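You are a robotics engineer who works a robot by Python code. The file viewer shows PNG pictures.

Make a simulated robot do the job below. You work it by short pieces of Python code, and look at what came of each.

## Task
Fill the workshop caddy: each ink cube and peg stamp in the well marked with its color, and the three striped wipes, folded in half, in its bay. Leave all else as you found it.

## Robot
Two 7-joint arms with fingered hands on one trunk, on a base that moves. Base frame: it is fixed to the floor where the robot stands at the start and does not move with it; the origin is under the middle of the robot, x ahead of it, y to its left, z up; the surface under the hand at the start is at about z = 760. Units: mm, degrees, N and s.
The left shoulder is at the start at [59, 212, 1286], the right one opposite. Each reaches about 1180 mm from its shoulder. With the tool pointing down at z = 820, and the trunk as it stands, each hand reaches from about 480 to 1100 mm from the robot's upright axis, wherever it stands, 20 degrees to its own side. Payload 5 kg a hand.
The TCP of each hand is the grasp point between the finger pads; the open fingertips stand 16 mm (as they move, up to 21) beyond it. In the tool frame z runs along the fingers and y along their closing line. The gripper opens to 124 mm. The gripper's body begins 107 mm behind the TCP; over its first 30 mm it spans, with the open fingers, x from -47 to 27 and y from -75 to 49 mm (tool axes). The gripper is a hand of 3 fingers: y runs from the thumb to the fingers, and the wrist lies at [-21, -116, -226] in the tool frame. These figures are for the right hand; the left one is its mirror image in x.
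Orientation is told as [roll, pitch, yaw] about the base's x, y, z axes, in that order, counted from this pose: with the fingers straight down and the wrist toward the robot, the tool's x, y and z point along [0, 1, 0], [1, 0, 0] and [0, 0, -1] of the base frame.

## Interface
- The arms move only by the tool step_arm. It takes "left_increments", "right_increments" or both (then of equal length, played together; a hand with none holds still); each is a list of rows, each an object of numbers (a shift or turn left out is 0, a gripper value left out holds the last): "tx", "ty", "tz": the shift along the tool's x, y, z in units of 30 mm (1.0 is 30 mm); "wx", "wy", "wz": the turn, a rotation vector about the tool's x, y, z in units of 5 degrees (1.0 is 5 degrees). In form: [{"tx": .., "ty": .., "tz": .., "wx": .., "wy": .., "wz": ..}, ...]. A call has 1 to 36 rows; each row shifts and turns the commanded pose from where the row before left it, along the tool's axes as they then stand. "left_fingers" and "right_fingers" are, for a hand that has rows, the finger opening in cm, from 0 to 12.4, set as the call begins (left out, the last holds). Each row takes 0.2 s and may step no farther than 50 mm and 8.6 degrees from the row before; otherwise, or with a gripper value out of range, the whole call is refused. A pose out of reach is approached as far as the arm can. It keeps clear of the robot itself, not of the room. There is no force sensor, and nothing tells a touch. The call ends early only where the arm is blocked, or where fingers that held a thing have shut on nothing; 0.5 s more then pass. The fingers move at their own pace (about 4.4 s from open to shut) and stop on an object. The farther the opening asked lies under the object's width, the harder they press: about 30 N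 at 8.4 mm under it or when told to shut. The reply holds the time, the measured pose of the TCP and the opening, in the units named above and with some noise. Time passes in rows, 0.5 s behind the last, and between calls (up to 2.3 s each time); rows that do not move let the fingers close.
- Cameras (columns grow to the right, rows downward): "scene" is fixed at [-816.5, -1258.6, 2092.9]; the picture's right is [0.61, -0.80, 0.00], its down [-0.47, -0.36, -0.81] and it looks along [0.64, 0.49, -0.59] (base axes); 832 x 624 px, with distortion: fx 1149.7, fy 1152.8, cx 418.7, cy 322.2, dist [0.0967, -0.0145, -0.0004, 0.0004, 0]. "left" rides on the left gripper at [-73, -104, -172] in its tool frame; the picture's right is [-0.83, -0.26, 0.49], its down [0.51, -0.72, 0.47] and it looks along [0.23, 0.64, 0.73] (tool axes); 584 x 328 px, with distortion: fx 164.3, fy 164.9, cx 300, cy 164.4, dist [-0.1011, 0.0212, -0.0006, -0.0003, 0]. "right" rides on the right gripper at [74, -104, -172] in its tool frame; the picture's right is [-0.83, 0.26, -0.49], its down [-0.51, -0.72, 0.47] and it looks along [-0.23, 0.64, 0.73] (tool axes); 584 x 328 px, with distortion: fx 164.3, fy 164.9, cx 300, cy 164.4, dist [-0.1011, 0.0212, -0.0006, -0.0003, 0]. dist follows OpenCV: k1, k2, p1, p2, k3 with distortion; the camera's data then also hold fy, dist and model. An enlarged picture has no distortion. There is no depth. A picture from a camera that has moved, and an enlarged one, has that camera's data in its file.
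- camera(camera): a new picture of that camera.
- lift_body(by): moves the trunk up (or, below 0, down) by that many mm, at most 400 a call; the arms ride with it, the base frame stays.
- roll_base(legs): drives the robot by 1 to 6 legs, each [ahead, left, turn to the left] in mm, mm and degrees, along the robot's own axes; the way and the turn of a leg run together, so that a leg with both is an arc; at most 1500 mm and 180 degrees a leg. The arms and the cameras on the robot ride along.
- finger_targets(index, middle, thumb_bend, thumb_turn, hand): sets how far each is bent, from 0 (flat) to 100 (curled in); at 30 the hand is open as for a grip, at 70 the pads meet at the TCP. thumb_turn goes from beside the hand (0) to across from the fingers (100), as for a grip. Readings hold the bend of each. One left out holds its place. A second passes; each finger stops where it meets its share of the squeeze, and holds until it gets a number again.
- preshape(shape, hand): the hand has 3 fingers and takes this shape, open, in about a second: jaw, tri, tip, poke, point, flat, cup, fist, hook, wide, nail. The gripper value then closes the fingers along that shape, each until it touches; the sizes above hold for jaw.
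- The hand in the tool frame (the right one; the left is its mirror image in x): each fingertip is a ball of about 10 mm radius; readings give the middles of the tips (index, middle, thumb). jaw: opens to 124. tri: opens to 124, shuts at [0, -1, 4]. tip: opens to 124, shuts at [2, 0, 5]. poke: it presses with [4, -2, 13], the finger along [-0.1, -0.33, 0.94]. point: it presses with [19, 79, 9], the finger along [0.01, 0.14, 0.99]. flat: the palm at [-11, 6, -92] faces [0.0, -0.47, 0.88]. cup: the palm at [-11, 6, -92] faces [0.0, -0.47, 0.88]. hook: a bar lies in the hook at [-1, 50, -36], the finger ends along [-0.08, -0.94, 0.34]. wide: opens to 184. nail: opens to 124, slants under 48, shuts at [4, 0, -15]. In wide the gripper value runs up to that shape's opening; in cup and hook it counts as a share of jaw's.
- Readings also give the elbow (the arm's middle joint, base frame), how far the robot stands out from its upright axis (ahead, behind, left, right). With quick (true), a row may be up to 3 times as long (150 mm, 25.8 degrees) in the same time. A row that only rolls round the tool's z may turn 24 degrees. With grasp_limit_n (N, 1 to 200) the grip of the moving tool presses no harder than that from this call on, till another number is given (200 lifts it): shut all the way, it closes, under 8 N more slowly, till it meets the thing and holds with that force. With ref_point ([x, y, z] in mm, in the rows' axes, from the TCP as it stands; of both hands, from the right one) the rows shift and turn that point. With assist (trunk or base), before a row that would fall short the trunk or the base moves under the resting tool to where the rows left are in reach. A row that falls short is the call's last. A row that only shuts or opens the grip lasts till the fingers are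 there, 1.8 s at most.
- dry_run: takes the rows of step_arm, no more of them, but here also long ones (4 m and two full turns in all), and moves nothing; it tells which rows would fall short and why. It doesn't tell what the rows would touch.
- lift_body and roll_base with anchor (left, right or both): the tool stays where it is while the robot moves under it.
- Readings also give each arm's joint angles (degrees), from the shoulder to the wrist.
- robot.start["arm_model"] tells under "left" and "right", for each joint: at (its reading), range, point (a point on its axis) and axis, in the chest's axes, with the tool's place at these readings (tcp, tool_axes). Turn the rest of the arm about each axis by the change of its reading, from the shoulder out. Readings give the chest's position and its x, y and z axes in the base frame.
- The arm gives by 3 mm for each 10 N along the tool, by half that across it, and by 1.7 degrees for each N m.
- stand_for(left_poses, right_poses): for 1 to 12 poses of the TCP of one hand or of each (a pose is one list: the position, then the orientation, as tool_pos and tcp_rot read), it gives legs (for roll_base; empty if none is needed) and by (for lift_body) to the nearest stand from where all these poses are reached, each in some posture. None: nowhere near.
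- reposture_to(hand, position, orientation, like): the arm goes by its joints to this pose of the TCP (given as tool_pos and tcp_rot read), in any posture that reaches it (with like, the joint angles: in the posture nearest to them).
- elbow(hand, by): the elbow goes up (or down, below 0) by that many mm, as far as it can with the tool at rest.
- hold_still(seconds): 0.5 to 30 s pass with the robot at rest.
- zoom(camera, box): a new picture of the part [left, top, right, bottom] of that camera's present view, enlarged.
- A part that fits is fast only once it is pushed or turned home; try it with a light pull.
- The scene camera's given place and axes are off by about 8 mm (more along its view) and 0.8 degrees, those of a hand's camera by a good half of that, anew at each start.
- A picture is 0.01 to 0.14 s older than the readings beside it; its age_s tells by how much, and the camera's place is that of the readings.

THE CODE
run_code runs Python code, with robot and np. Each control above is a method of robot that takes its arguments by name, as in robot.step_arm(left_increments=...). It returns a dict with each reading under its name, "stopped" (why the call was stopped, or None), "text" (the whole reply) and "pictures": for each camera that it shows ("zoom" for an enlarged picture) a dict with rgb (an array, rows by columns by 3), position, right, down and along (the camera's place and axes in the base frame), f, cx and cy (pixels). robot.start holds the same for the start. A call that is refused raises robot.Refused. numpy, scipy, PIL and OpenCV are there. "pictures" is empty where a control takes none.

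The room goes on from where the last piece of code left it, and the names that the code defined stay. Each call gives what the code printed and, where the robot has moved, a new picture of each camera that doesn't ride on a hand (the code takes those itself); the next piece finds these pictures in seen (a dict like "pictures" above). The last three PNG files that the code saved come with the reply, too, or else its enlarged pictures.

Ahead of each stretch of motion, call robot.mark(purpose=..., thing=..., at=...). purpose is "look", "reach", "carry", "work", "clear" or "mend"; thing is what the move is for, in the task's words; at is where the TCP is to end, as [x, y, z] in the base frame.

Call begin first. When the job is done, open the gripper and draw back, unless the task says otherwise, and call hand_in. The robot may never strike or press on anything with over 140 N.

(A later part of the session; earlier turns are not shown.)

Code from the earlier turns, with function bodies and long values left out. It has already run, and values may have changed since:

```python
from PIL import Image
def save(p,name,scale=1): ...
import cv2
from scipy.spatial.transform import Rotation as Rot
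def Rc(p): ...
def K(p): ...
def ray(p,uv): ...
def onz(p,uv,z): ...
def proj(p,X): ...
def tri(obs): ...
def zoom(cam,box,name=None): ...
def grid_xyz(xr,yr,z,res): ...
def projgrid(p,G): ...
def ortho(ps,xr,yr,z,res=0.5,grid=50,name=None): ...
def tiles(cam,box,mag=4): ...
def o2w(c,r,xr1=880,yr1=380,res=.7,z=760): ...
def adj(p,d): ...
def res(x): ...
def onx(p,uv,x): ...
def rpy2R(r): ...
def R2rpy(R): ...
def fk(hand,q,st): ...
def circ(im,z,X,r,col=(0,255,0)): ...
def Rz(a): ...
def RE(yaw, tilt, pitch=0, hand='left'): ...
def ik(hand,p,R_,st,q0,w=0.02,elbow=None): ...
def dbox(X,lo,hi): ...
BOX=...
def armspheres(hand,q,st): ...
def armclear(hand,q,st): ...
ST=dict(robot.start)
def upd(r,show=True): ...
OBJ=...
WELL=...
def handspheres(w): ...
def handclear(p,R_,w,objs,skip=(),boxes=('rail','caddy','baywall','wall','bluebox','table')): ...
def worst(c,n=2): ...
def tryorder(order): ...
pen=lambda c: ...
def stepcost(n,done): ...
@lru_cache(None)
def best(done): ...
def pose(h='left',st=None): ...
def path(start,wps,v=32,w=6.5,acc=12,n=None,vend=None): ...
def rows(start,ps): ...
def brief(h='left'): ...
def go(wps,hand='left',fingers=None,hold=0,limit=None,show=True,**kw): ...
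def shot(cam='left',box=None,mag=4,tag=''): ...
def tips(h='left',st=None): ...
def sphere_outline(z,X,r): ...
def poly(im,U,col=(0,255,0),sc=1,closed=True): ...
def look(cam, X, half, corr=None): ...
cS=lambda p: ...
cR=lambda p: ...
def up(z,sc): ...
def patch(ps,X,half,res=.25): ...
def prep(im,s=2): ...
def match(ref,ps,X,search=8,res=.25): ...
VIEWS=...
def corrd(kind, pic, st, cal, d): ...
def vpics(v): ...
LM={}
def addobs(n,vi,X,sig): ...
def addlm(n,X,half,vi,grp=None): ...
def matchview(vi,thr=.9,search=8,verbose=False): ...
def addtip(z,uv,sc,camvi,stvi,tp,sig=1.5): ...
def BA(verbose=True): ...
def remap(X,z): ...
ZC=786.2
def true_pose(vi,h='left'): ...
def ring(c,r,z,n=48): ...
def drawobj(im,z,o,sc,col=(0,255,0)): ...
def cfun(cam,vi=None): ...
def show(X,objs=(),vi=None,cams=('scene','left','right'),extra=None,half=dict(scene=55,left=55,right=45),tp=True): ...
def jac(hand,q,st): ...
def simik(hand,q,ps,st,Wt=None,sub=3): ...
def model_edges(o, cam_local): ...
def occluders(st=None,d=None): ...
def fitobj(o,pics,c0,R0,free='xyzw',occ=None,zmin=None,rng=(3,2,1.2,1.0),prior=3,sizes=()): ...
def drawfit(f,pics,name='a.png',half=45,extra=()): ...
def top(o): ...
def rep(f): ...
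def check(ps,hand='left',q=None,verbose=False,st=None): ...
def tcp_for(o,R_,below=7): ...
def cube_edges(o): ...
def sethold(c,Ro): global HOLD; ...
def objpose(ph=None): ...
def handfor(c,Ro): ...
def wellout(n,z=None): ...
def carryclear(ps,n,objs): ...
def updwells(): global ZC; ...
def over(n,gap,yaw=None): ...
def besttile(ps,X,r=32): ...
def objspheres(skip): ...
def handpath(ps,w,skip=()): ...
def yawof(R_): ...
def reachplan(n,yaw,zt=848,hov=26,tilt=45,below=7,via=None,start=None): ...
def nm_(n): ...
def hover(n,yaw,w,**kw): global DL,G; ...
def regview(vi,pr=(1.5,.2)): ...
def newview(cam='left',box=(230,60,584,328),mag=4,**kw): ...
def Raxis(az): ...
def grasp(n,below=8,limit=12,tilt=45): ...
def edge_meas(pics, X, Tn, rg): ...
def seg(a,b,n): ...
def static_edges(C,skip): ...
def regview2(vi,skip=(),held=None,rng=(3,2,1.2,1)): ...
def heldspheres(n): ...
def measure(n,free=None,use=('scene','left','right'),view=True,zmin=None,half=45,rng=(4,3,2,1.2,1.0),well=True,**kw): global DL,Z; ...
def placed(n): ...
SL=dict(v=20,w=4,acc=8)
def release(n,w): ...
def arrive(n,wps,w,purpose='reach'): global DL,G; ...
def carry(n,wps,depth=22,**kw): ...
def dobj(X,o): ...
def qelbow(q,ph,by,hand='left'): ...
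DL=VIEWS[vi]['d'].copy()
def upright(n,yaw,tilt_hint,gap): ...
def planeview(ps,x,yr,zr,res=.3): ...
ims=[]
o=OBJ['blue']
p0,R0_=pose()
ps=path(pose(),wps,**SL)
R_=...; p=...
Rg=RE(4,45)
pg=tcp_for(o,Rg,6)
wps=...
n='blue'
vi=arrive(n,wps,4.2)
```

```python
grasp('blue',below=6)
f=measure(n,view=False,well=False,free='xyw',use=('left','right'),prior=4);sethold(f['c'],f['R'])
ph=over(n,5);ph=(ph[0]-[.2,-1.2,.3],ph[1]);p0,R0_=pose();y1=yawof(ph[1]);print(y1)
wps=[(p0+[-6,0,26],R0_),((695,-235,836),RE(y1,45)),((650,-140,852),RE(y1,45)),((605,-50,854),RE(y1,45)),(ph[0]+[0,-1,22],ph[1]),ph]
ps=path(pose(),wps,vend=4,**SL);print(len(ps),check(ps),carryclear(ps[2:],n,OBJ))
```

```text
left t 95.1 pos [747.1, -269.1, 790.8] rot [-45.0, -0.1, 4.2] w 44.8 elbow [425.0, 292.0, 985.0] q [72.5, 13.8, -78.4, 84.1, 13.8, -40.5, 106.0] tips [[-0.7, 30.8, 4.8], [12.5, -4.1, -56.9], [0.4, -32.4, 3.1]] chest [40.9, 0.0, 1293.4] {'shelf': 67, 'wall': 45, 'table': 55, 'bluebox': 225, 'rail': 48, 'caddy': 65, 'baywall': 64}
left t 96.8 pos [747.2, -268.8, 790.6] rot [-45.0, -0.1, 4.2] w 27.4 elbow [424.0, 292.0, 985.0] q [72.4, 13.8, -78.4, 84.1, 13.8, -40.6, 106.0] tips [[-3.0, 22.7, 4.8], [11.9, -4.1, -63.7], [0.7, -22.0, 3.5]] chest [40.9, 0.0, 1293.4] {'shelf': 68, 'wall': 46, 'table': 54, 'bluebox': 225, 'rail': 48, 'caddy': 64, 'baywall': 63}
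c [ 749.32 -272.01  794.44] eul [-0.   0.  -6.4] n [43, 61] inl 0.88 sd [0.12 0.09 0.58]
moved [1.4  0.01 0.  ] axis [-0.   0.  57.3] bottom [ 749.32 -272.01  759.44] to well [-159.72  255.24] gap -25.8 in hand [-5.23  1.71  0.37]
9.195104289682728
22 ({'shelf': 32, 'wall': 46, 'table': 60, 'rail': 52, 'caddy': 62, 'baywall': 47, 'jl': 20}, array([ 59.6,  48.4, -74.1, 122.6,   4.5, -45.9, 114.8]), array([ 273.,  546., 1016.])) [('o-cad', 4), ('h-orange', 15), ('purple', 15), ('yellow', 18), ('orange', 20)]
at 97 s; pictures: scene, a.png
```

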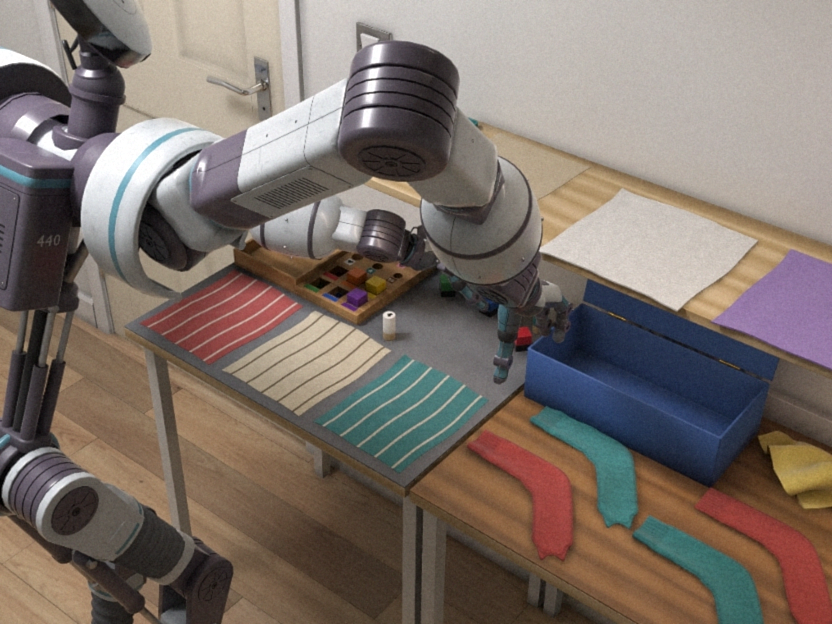

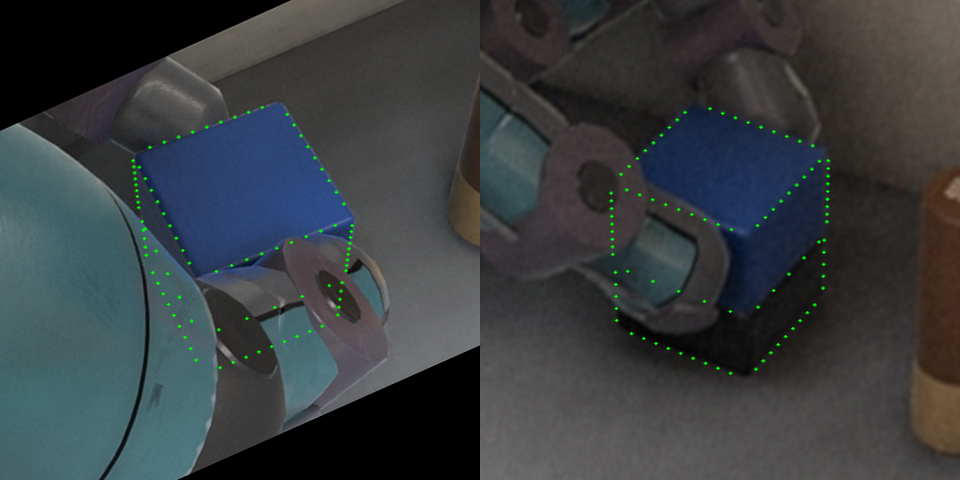

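```python
carry(n,wps,16)
f=measure(n)
```

```text
22 ({'shelf': 32, 'wall': 46, 'table': 60, 'rail': 52, 'caddy': 62, 'baywall': 47, 'jl': 20}, array([ 59.6,  48.4, -74.1, 122.6,   4.5, -45.9, 114.8]), array([ 273.,  546., 1016.])) [('o-cad', 4), ('h-orange', 15), ('purple', 15), ('yellow', 18), ('orange', 20)]
left t 101.6 pos [587.9, -11.5, 821.6] rot [-45.1, -0.1, 9.1] w 26.4 elbow [274.2, 548.0, 1019.0] q [60.0, 48.6, -74.6, 122.4, 4.5, -45.4, 115.2] tips [[-3.0, 22.7, 4.8], [11.9, -2.5, -70.5], [-1.5, -21.7, 4.5]] chest [40.7, 0.1, 1293.6] {'shelf': 96, 'wall': 212, 'table': 85, 'bluebox': 481, 'rail': 212, 'caddy': 61, 'baywall': 47}
view 27 left matches 19 rms 0.33 d [ 0.28 -0.42  1.03  0.06 -0.06 -0.04]
reg 27 n 274 inl 0.92 d [ 0.31 -0.53  1.05  0.07 -0.07 -0.04] sd [0.21 0.19 0.33]
view 28 right matches 26 rms 0.33 d [-1.49  0.59 -0.6  -0.06 -0.13  0.01]
c [590.37 -16.08 826.13] eul [-0.16  0.21 -0.5 ] n [70, 44, 71] inl 0.95 sd [0.11 0.08 0.08 0.26 0.3  0.4 ]
moved [ 0.08 -1.58  0.68] axis [ 0.21  0.16 57.3 ] bottom [590.24 -16.18 791.13] to well [-0.64 -0.59] gap 5.8 in hand [-5.53  1.5   0.63]
at 102 s; pictures: scene, a.png
```

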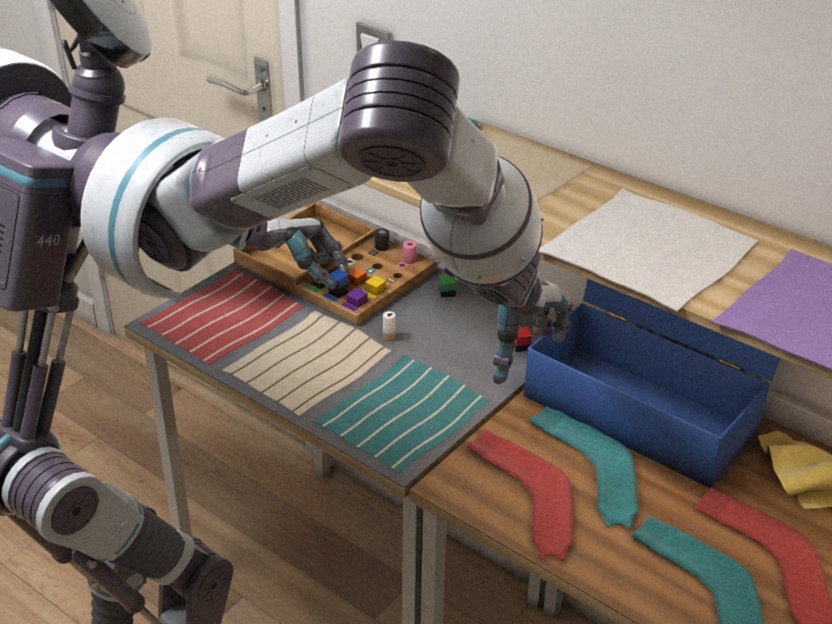

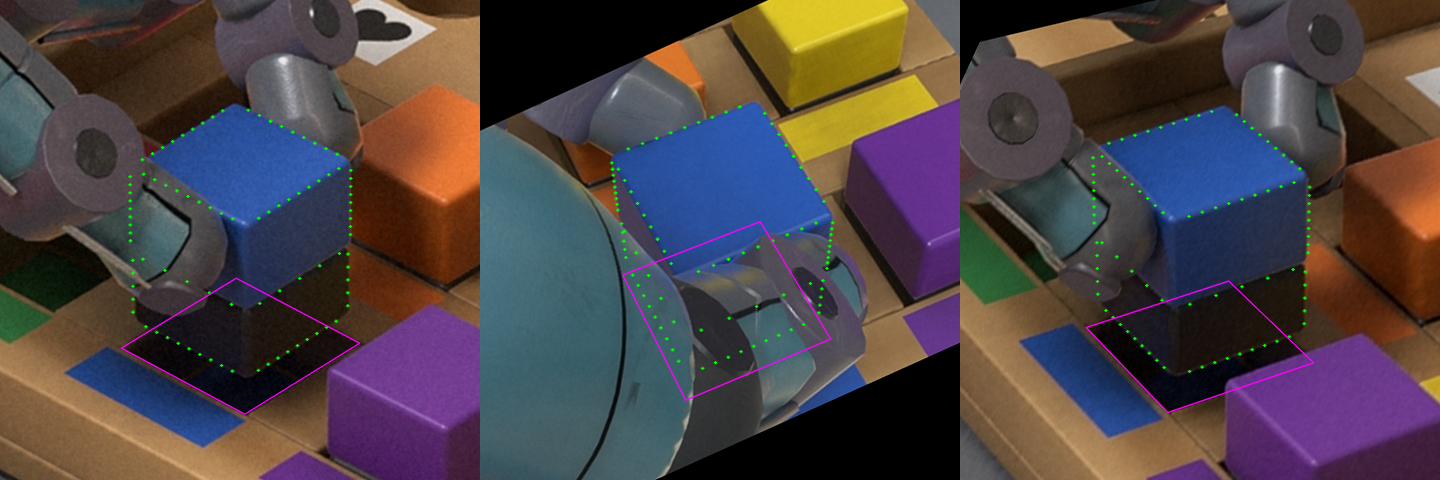

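```python
sethold(f['c'],f['R'])
go([over(n,2),over(n,-10.5)],v=5,acc=3)
f=measure(n,view=False,zmin=ZC+1)
OBJ['blue']=placed('blue')
def yawscan(n,ys=(-10,0,10,20,30,40,50,60)):
    o=placed(n);print(n,'place',[(y,worst(handclear(tcp_for(o,RE(y,45),8),RE(y,45),o['d']+9,OBJ,[n],('rail','wall','baywall')),1)[0]) for y in ys])
    o=OBJ[n];print(n,'pick',[(y,worst(handclear(tcp_for(o,RE(y,45),8),RE(y,45),o['d']+16,OBJ,[n],('rail','wall','caddy','bluebox')),1)[0]) for y in ys])
yawscan('brown')
p0,R0_=pose();Rg=RE(25,45);pg=tcp_for(OBJ['brown'],Rg,8)
wps=[(p0+[0,0,24],R0_),((610,-50,850),RE(11,45)),((665,-170,848),RE(17,45)),((715,-285,843),RE(24,45)),(pg+[-1,1,26],Rg)]
ps=path(pose(),wps,**SL);print(len(ps),check(ps+[(pg,Rg)]),handpath(ps[3:],34))
```

```text
left t 102.9 pos [587.7, -11.6, 804.6] rot [-44.9, -0.5, 8.3] w 26.4 elbow [270.2, 545.1, 1013.0] q [58.8, 48.1, -74.7, 120.7, 3.1, -43.5, 114.6] tips [[-3.0, 22.7, 4.8], [11.9, -2.5, -70.5], [-1.5, -21.7, 4.5]] chest [40.8, 0.0, 1293.6] {'shelf': 110, 'wall': 212, 'table': 68, 'bluebox': 480, 'rail': 206, 'caddy': 45, 'baywall': 31}
c [590.   -16.54 809.51] eul [ 0.79 -0.12 -1.21] n [46, 43, 49] inl 0.91 sd [0.11 0.08 0.09 0.31 0.39 0.44]
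moved [-0.07 -0.3   0.39] axis [-0.13 -0.79 57.29] bottom [590.08 -16.06 774.51] to well [-0.49 -0.71] gap -10.8 in hand [-6.01  1.37  0.56]
brown place [(-10, ('pink', 2)), (0, ('pink', 3)), (10, ('pink', 6)), (20, ('pink', 10)), (30, ('pink', 14)), (40, ('yellow', 17)), (50, ('yellow', 18)), (60, ('yellow', 20))]
brown pick [(-10, ('wall', 10)), (0, ('rail', 20)), (10, ('rail', 23)), (20, ('red', 26)), (30, ('red', 24)), (40, ('red', 22)), (50, ('red', 21)), (60, ('red', 20))]
22 ({'shelf': 29, 'wall': 86, 'table': 73, 'caddy': 50, 'baywall': 36, 'jl': 21}, array([ 66.8,   2.9, -74.4,  83.5,  -5.3, -63.7, 123.2]), array([399., 201., 948.])) [('brown', 15), ('orange', 29), ('blue', 30), ('purple', 30)]
at 103 s; pictures: scene, a.png
```

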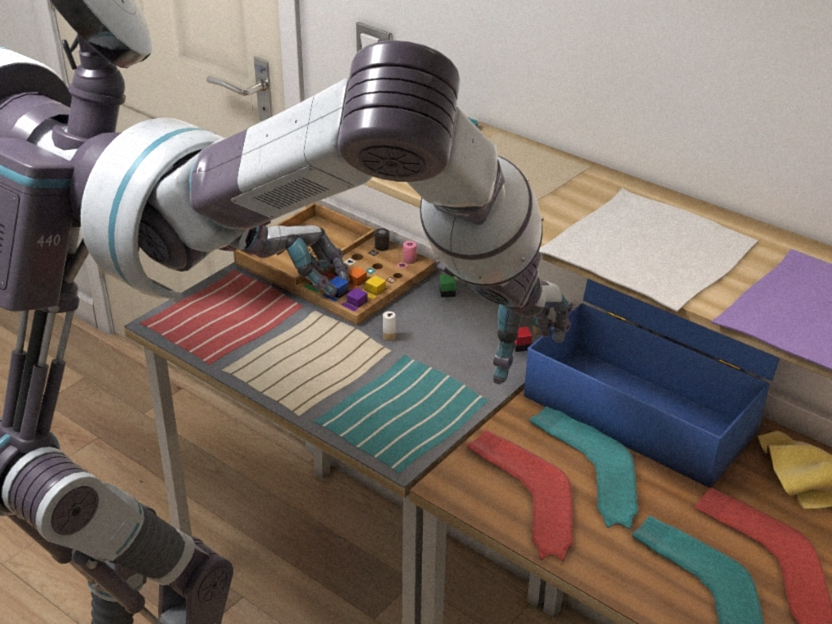

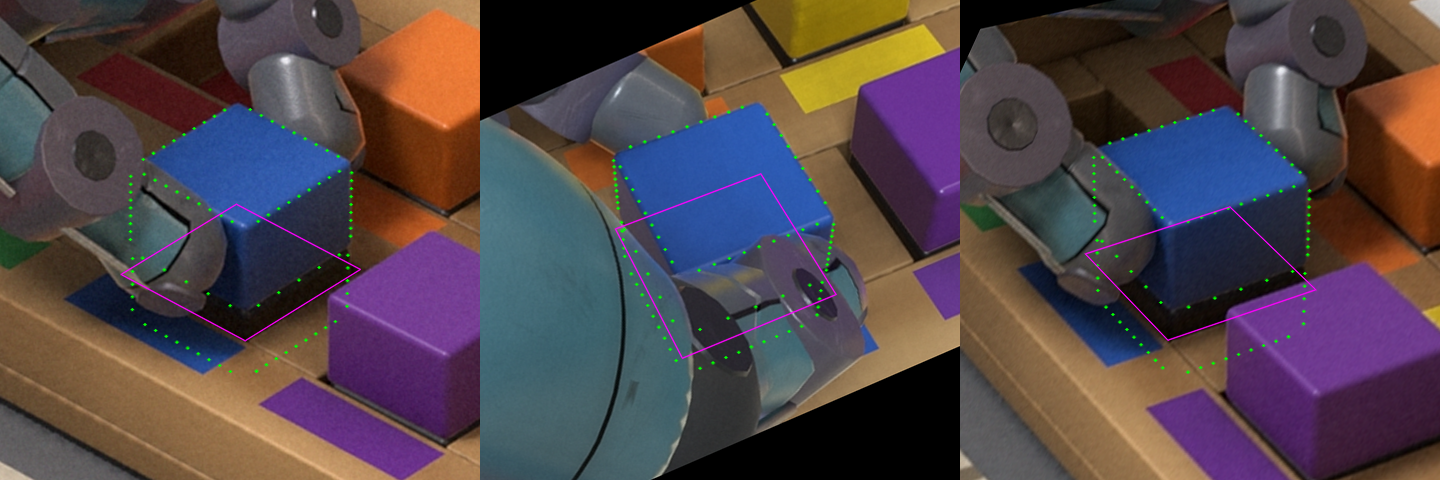

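```python
wps=[(p0+[0,0,26],R0_),((610,-50,852),RE(11,45)),((670,-170,850),RE(17,45)),((719,-285,848),RE(24,45)),(pg+[-1,1,30],Rg)]
release('blue',3.4)
n='brown';vi=arrive(n,wps,3.5)
Z=show(top(OBJ[n]),[OBJ[n]],vi,cams=('right','left'))
```

```text
released 32.8 [[-1.5, 26.2, 4.8], [11.4, -3.9, -65.1], [0.6, -27.2, 4.3]]
left t 109.0 pos [733.9, -322.4, 837.7] rot [-44.9, 0.2, 24.6] w 34.8 elbow [408.9, 205.0, 956.8] q [68.4, 3.3, -74.0, 86.4, -2.9, -66.4, 122.0] tips [[-1.3, 26.2, 5.2], [12.1, -4.3, -57.6], [0.2, -28.3, 2.6]] chest [40.9, -0.1, 1293.4] {'shelf': 34, 'wall': 88, 'table': 101, 'bluebox': 163, 'rail': 110, 'caddy': 98, 'baywall': 107}
view 29 left matches 2 rms 0.29 d [ 0.01  1.3  -0.27 -0.   -0.    0.03]
reg 29 n 70 inl 0.97 d [ 0.14  1.16 -0.39 -0.02 -0.01  0.04] sd [0.36 0.28 0.68]
at 109 s; pictures: scene, a.png, b.png
```

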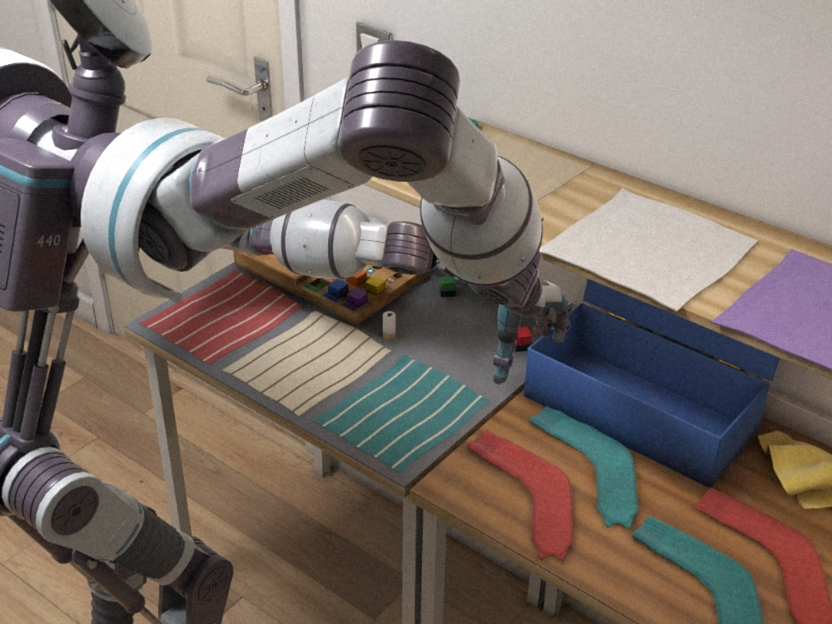

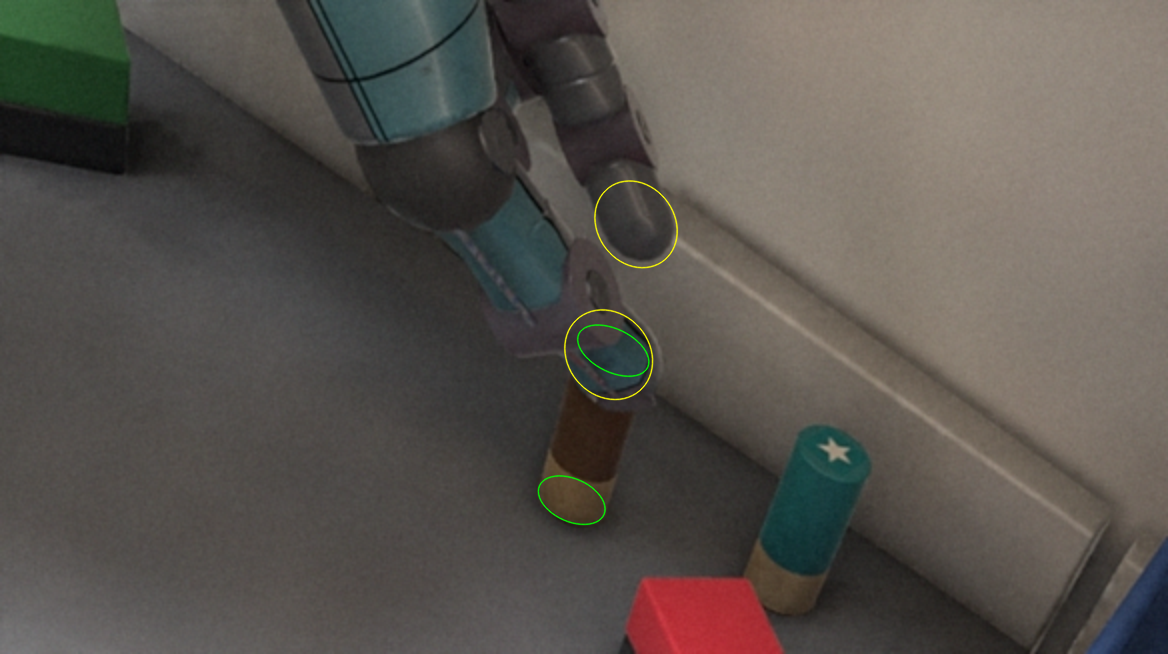

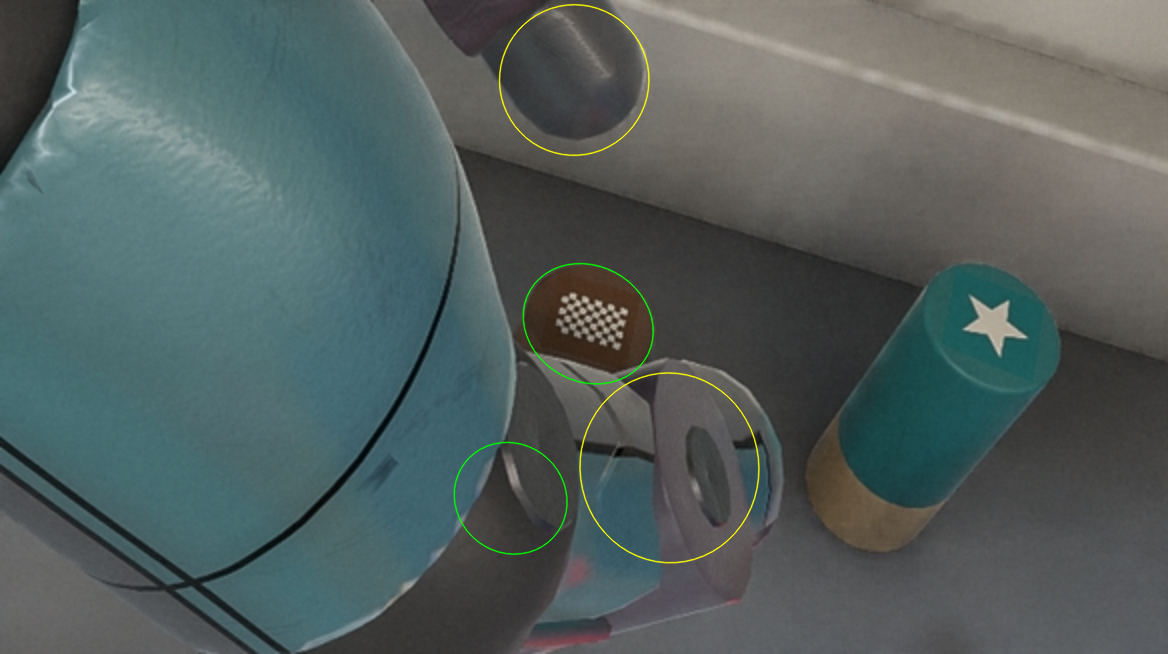

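```python
TP=np.array([-.8,0,4.2])
grasp('brown',below=8,limit=10);LM['brownT']['live']=False
f=measure(n,well=False,use=('left','right'))
```

```text
left t 110.2 pos [736.3, -323.9, 809.0] rot [-44.9, 0.1, 25.1] w 34.8 elbow [401.0, 200.1, 949.8] q [67.1, 2.7, -74.7, 83.3, -5.0, -63.9, 123.6] tips [[-1.3, 26.2, 5.2], [12.1, -4.3, -57.6], [0.2, -28.3, 2.6]] chest [40.8, 0.0, 1293.7] {'shelf': 59, 'wall': 86, 'table': 73, 'bluebox': 156, 'rail': 92, 'caddy': 76, 'baywall': 95}
left t 111.9 pos [736.2, -323.7, 809.1] rot [-44.9, 0.2, 25.1] w 14.0 elbow [401.0, 200.1, 949.8] q [67.1, 2.7, -74.7, 83.4, -5.0, -64.0, 123.6] tips [[-2.8, 14.2, 5.4], [13.2, -5.1, -64.0], [-0.6, -18.5, 4.2]] chest [40.7, 0.0, 1293.7] {'shelf': 59, 'wall': 86, 'table': 73, 'bluebox': 156, 'rail': 93, 'caddy': 76, 'baywall': 95}
view 30 left matches 1 rms 0.26 d [ 0.42  1.34 -0.29  0.    0.    0.01]
reg 30 n 77 inl 0.96 d [ 0.33  1.29 -0.17 -0.01 -0.    0.03] sd [0.36 0.29 0.63]
view 31 right matches 20 rms 0.33 d [-1.32  0.71 -0.27 -0.09 -0.06 -0.01]
c [ 736.3  -325.55  814.13] eul [ 0.89 -2.39 -0.03] n [22, 43] inl 0.94 sd [0.53 0.16 0.6  0.5  0.59]
moved [-1.25 -0.29  0.22] axis [-2.39 -0.89 57.24] bottom [ 738.51 -324.72  761.18] to well [-29.53 251.68] gap -24.1 in hand [-5.61 -1.56 -1.75]
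at 112 s; pictures: scene, a.png
```

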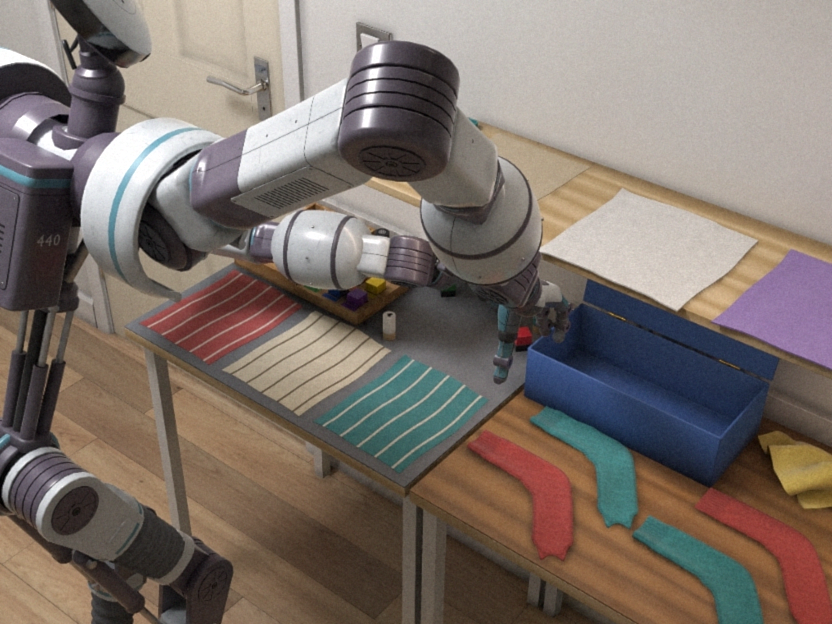

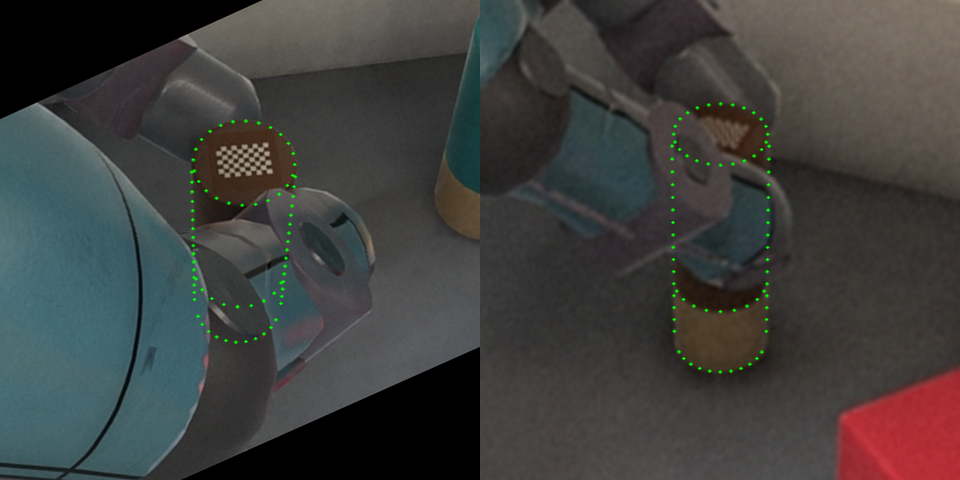

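```python
sethold(f['c'],Rot.from_rotvec(f['R'][:,2]*0).as_matrix()@Rot.from_rotvec(Rot.from_matrix(f['R']).as_rotvec()*.8).as_matrix())
ph=over(n,6,30);ph=(ph[0]-[-.3,-1.8,.8],ph[1]);p0,R0_=pose();print(R2rpy(ph[1]))
wps=[(p0+[-2,1,26],R0_),((718,-265,848),RE(27,45)),((700,-170,856),ph[1]),((703,-100,858),ph[1]),(ph[0]+[0,-2,12],ph[1]),ph]
carry(n,wps,20)
f=measure(n)
```

```text
[-44.74   2.23  30.  ]
19 ({'shelf': 20, 'wall': 86, 'table': 78, 'caddy': 79, 'baywall': 79, 'jl': 26}, array([ 62.4,  30.8, -68.4, 110.4,   2. , -66.4, 122.9]), array([342., 428., 965.])) [('o-cad', 4), ('h-pink', 23), ('green', 25), ('h-yellow', 38), ('yellow', 39)]
left t 116.1 pos [708.0, -68.6, 837.9] rot [-44.8, 2.0, 30.0] w 14.0 elbow [342.0, 430.0, 965.0] q [62.4, 31.0, -68.7, 110.6, 1.5, -66.3, 123.3] tips [[-2.8, 14.2, 5.4], [12.5, -2.6, -71.7], [-1.0, -19.0, 2.8]] chest [40.9, 0.0, 1293.4] {'shelf': 44, 'wall': 118, 'table': 102, 'bluebox': 390, 'rail': 135, 'caddy': 78, 'baywall': 77}
view 32 left matches 3 rms 0.58 d [-0.36  0.24  0.3  -0.04 -0.    0.03]
reg 32 n 149 inl 0.94 d [-0.36  0.19  0.45 -0.03  0.03  0.05] sd [0.32 0.17 0.59]
view 33 right matches 23 rms 0.33 d [-1.52  0.53 -0.61 -0.05 -0.11 -0.  ]
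c [704.39 -70.91 843.13] eul [-2.44 -5.63  4.91] n [39, 8, 40] inl 0.57 sd [0.38 0.25 0.31 0.44 0.45]
moved [-4.02 -0.55  0.18] axis [-5.81  1.95 56.97] bottom [709.76 -72.71 790.44] to well [-0.77 -0.33] gap 5.2 in hand [-3.65 -4.23 -2.91]
at 116 s; pictures: scene, a.png
```

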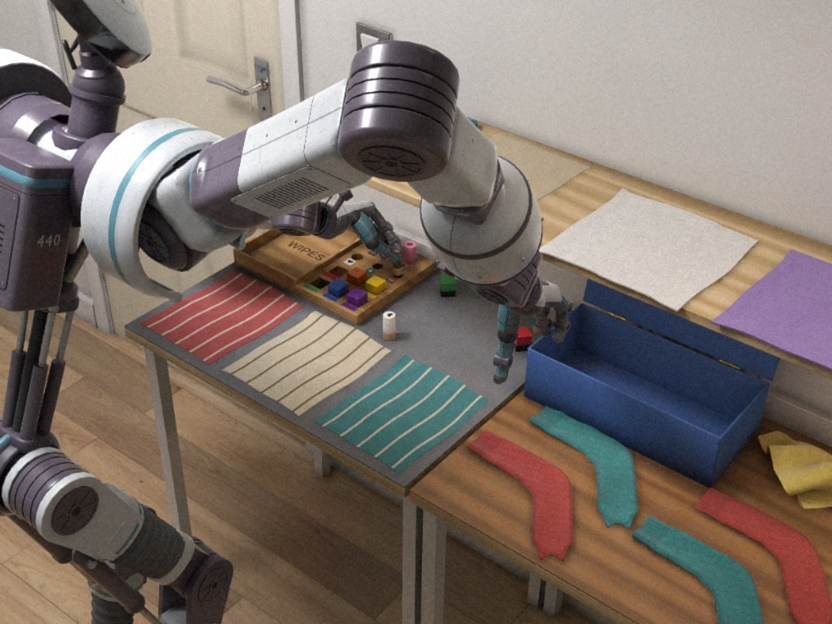

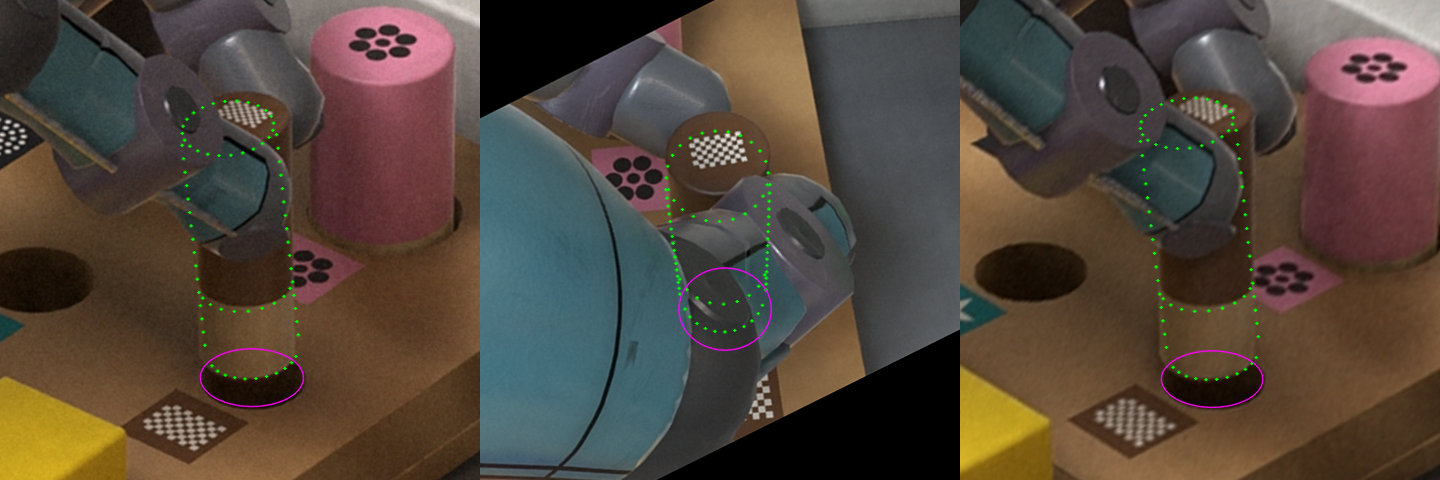

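```python
def refit(n,rng=(1.2,1,.8,.8),zmin=None,half=35,**kw):
    c,Ro=objpose();o=OBJ[n];pics=list(Z.values());f=fitobj(o,pics,c,Ro,'xyzuv',np.r_[occluders(d=DL),objspheres([n])],zmin=zmin,rng=rng,prior=1.5,**kw);rep(f)
    b=f['c']-f['R'][:,2]*o['h'];p,R_=pose();print('moved',f['c']-c,'axis',f['R'][:,2]*57.3,'bottom',b,'to well',WELL[n]-b[:2],'gap',round(b[2]-ZC,1),'in hand',R_.T@(f['c']-p-DL[:3]))
    drawfit(f,pics,'a.png',half,[wellout(n)]);return f
f=refit(n)
def vview(p,cc,half=35,n=700):
    V=cc-p['position'];D=np.linalg.norm(V);V/=D;rt=np.cross(V,[0,0,1.]);rt/=np.linalg.norm(rt);dn=np.cross(V,rt)
    vp=dict(position=p['position'],right=rt,down=dn,along=V,f=n/2/half*D,cx=n/2,cy=n/2);u,v=np.meshgrid(np.arange(n),np.arange(n))
    G_=p['position']+D*(V+((u-n/2)/vp['f'])[...,None]*rt+((v-n/2)/vp['f'])[...,None]*dn);a,b=projgrid(p,G_);vp['rgb']=cv2.remap(p['rgb'],a,b,cv2.INTER_CUBIC);return vp
VV=[vview(Z[k],f['c']-[0,0,27]) for k in('scene','left')];Image.fromarray(np.clip(np.concatenate([v['rgb'] for v in VV],1)*1.5,0,255).astype(np.uint8)).save('b.png')
```

```text
c [708.73 -71.39 843.95] eul [-1.82  1.74  4.87] n [54, 23, 52] inl 0.94 sd [0.2  0.13 0.18 0.32 0.37]
moved [ 0.32 -1.03  1.  ] axis [ 1.58  1.96 57.24] bottom [707.27 -73.2  791.  ] to well [1.71 0.16] gap 5.7 in hand [-6.15 -0.75 -1.76]
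at 116 s; pictures: a.png, b.png
```

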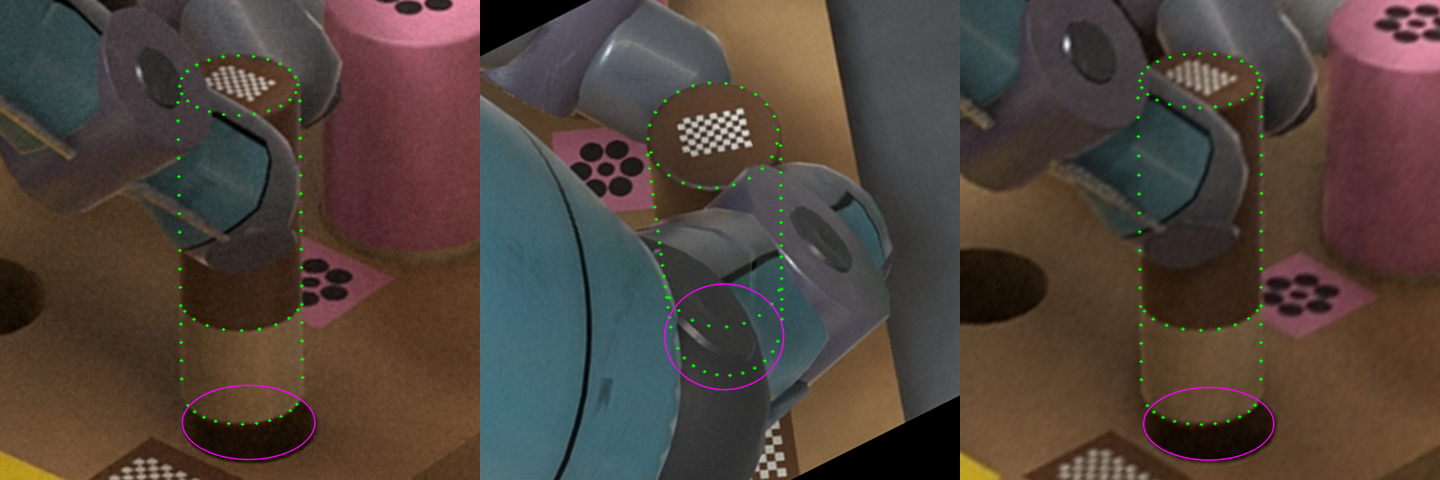

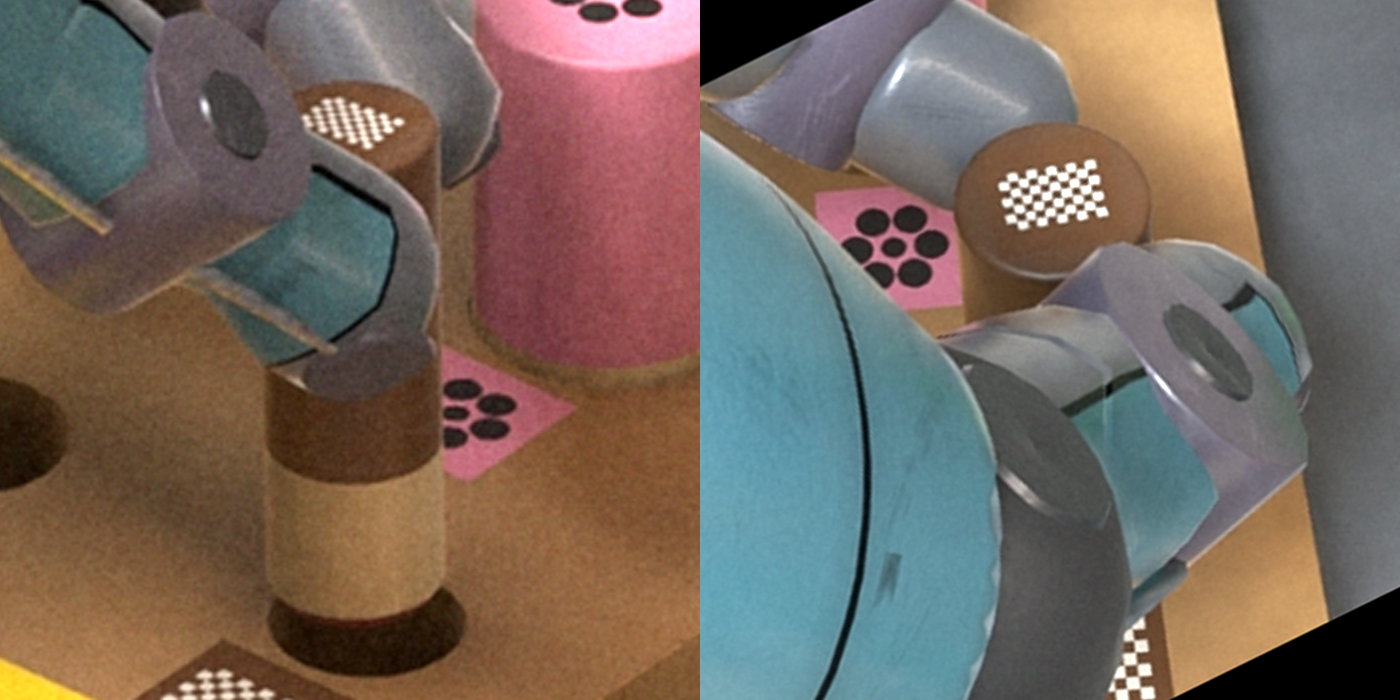

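```python
sethold(f['c'],f['R'])
go([over(n,2.5)],v=4,acc=3,hold=1)
def snap(n,use=('scene','left','right'),view=False):
    global Z,DL
    o=OBJ[n];c,Ro=objpose();Z={};vi=vr=None
    if view:
        vi=newview(box=(250,70,584,328));regview2(vi,[n],heldspheres(n));DL=VIEWS[vi]['d'].copy();vr=newview('right',box=(50,30,270,190),mag=4)
    else: vr=max(i for i,v in enumerate(VIEWS) if v['kind']=='right')
    for cam in use:
        cf=cfun(cam,dict(left=vi,right=vr).get(cam));Z[cam]=cf(look(cam,c-Ro[:,2]*o['h']/2,dict(scene=55,left=50,right=48)[cam],cf))
snap(n,view=True);f=refit(n)
```

```text
left t 117.1 pos [708.7, -70.1, 834.7] rot [-44.1, -0.5, 30.0] w 14.0 elbow [342.1, 425.0, 962.1] q [62.3, 30.4, -69.4, 110.3, -1.2, -67.1, 122.8] tips [[-2.8, 14.2, 5.4], [12.5, -2.6, -71.7], [-1.0, -19.0, 2.8]] chest [40.8, 0.1, 1293.4] {'shelf': 50, 'wall': 120, 'table': 101, 'bluebox': 381, 'rail': 136, 'caddy': 76, 'baywall': 78}
view 34 left matches 3 rms 0.53 d [-0.3   0.37  0.11 -0.03 -0.    0.05]
reg 34 n 150 inl 0.93 d [-0.27  0.35  0.19 -0.03  0.02  0.07] sd [0.31 0.17 0.57]
view 35 right matches 24 rms 0.34 d [-1.55  0.62 -0.6  -0.05 -0.12  0.  ]
c [709.32 -73.26 840.82] eul [0.09 0.01 4.88] n [52, 25, 52] inl 0.91 sd [0.21 0.14 0.18 0.3  0.32]
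moved [ 0.09 -0.17  0.15] axis [ 0.02 -0.08 57.3 ] bottom [709.3  -73.18 787.82] to well [-0.32  0.13] gap 2.5 in hand [-6.63 -0.93 -1.84]
at 117 s; pictures: scene, a.png
```

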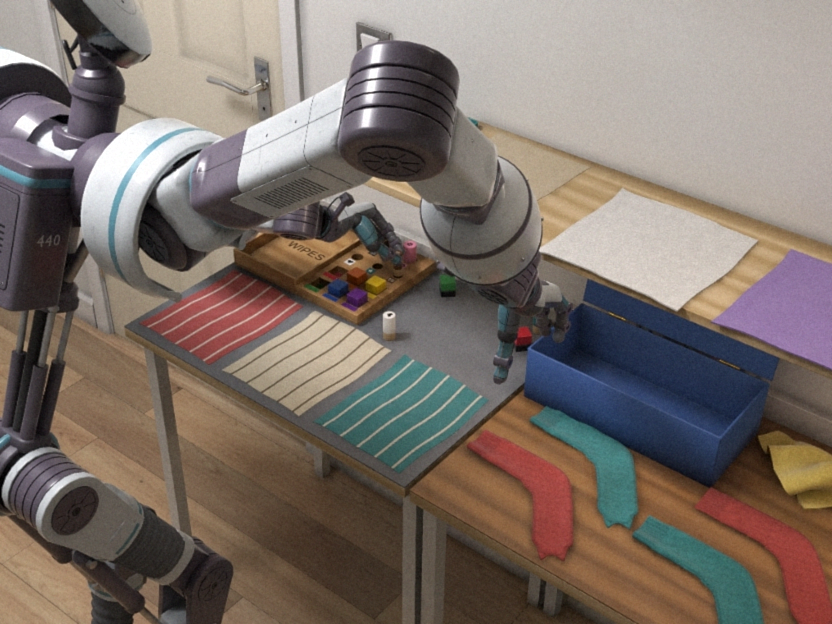

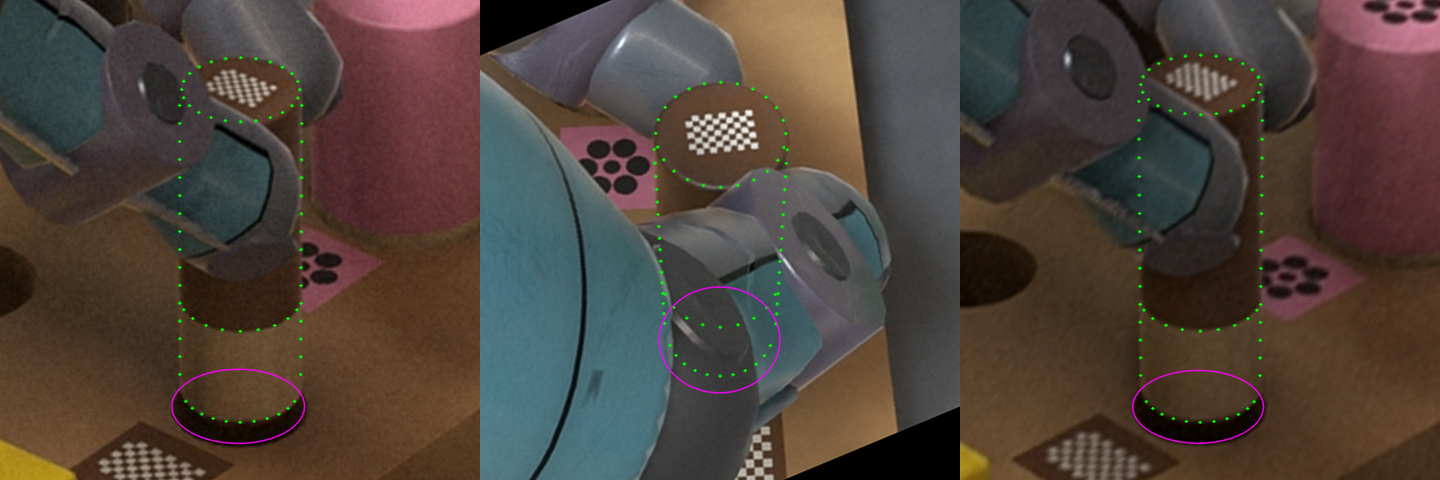

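```python
p,R_=pose();go([(p+[-.2,.15,-15],R_)],v=4,acc=3)
snap(n);f=refit(n,zmin=ZC+1)
OBJ['brown']=placed('brown');p0,R0_=pose();o=OBJ['red'];Rg=RE(o['yaw']+1,45);pg=tcp_for(o,Rg,6)
wps=[(p0+[-1,0,28],R0_),((695,-120,858),RE(33,45)),((680,-240,840),RE(42,45)),((684,-350,826),RE(48,45)),(pg+[0,0,26],Rg)]
ps=path(pose(),wps,**SL);print(len(ps),check(ps+[(pg,Rg)]),handpath(ps[3:],44),handpath([(pg,Rg)],45,['red']))
print(check(ps+[(pg,Rg)])[1]);q=check(ps+[(pg,Rg)])[1];S=armspheres('left',q,ST);rp=pose('right');print('to right hand',np.min(np.linalg.norm(S[:,None,:3]-np.array([rp[0]+rp[1]@v for v in([0,80,0],[0,-80,0],[74,-104,-172],[0,40,-90],[-21,-116,-226])])[None],axis=2)-S[:,3:]))
```

```text
left t 118.6 pos [708.7, -71.1, 820.1] rot [-44.1, -0.4, 30.0] w 14.0 elbow [337.1, 422.0, 956.1] q [61.2, 30.1, -69.4, 109.0, -2.3, -65.8, 123.1] tips [[-2.8, 14.2, 5.4], [12.5, -2.6, -71.7], [-1.0, -19.0, 2.8]] chest [40.9, 0.0, 1293.4] {'shelf': 65, 'wall': 120, 'table': 85, 'bluebox': 377, 'rail': 127, 'caddy': 61, 'baywall': 65}
c [708.99 -74.05 826.31] eul [ 0.77 -0.62  4.88] n [35, 21, 37] inl 0.89 sd [0.22 0.13 0.19 0.43 0.57]
moved [-0.25  0.03  0.24] axis [-0.55 -0.82 57.29] bottom [709.51 -73.3  773.32] to well [-0.53  0.25] gap -12.0 in hand [-6.45 -1.12 -2.14]
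20 ({'shelf': 27, 'table': 56, 'bluebox': 60, 'caddy': 66, 'baywall': 69, 'jl': 10}, array([ 61.3, -13.3, -75.2,  71.4, -21.1, -85.4, 140.7]), array([352.,  68., 933.])) [('red', 16), ('brown', 23), ('teal', 26), ('pink', 35)] [('table', 16), ('teal', 26), ('bluebox', 37), ('rail', 78)]
[ 61.3 -13.3 -75.2  71.4 -21.1 -85.4 140.7]
to right hand 124.10969879318989
at 119 s; pictures: scene, a.png
```

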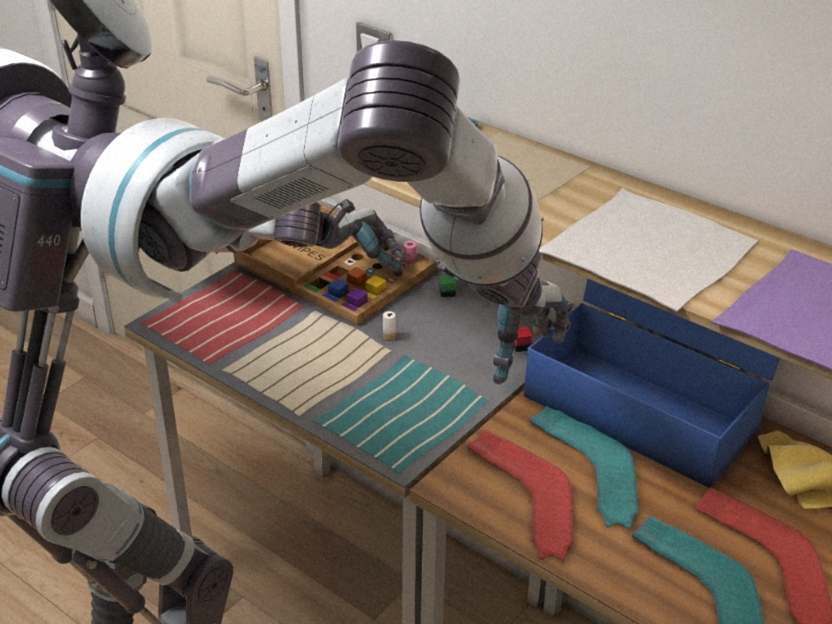

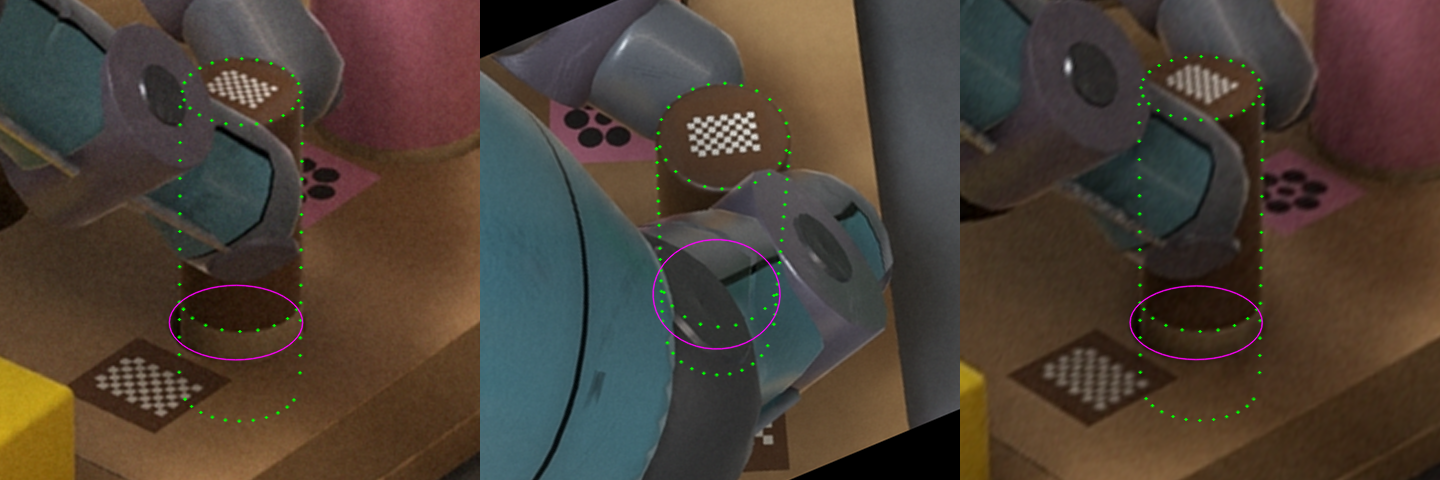

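```python
wps=[(p0+[-5,-1,28],R0_),((690,-120,858),RE(33,45)),((676,-240,842),RE(42,45)),((683,-350,828),RE(48,45)),(pg+[0,0,26],Rg)]
release('brown',3.0)
n='red';vi=arrive(n,wps,4.5)
Z=show(top(OBJ[n]),[OBJ[n]],vi,cams=('right','left'))
```

```text
released 31.6 [[-1.8, 25.9, 5.3], [12.9, -4.5, -59.3], [-0.3, -26.1, 1.9]]
left t 124.6 pos [690.2, -380.8, 816.0] rot [-44.9, 0.0, 49.5] w 45.2 elbow [397.2, 79.1, 972.2] q [69.3, -11.8, -83.0, 73.8, -10.8, -89.8, 146.5] tips [[-0.8, 32.3, 5.2], [12.7, -3.8, -56.9], [0.8, -33.3, 3.3]] chest [40.8, -0.1, 1293.5] {'shelf': 56, 'wall': 158, 'table': 80, 'bluebox': 66, 'rail': 159, 'caddy': 133, 'baywall': 136}
view 36 left matches 1 rms 0.22 d [-0.69  0.84 -0.59  0.    0.01  0.01]
reg 36 n 27 inl 0.89 d [-0.61  0.81 -0.56 -0.    0.01  0.01] sd [1.07 0.32 1.01]
at 125 s; pictures: scene, a.png, b.png
```

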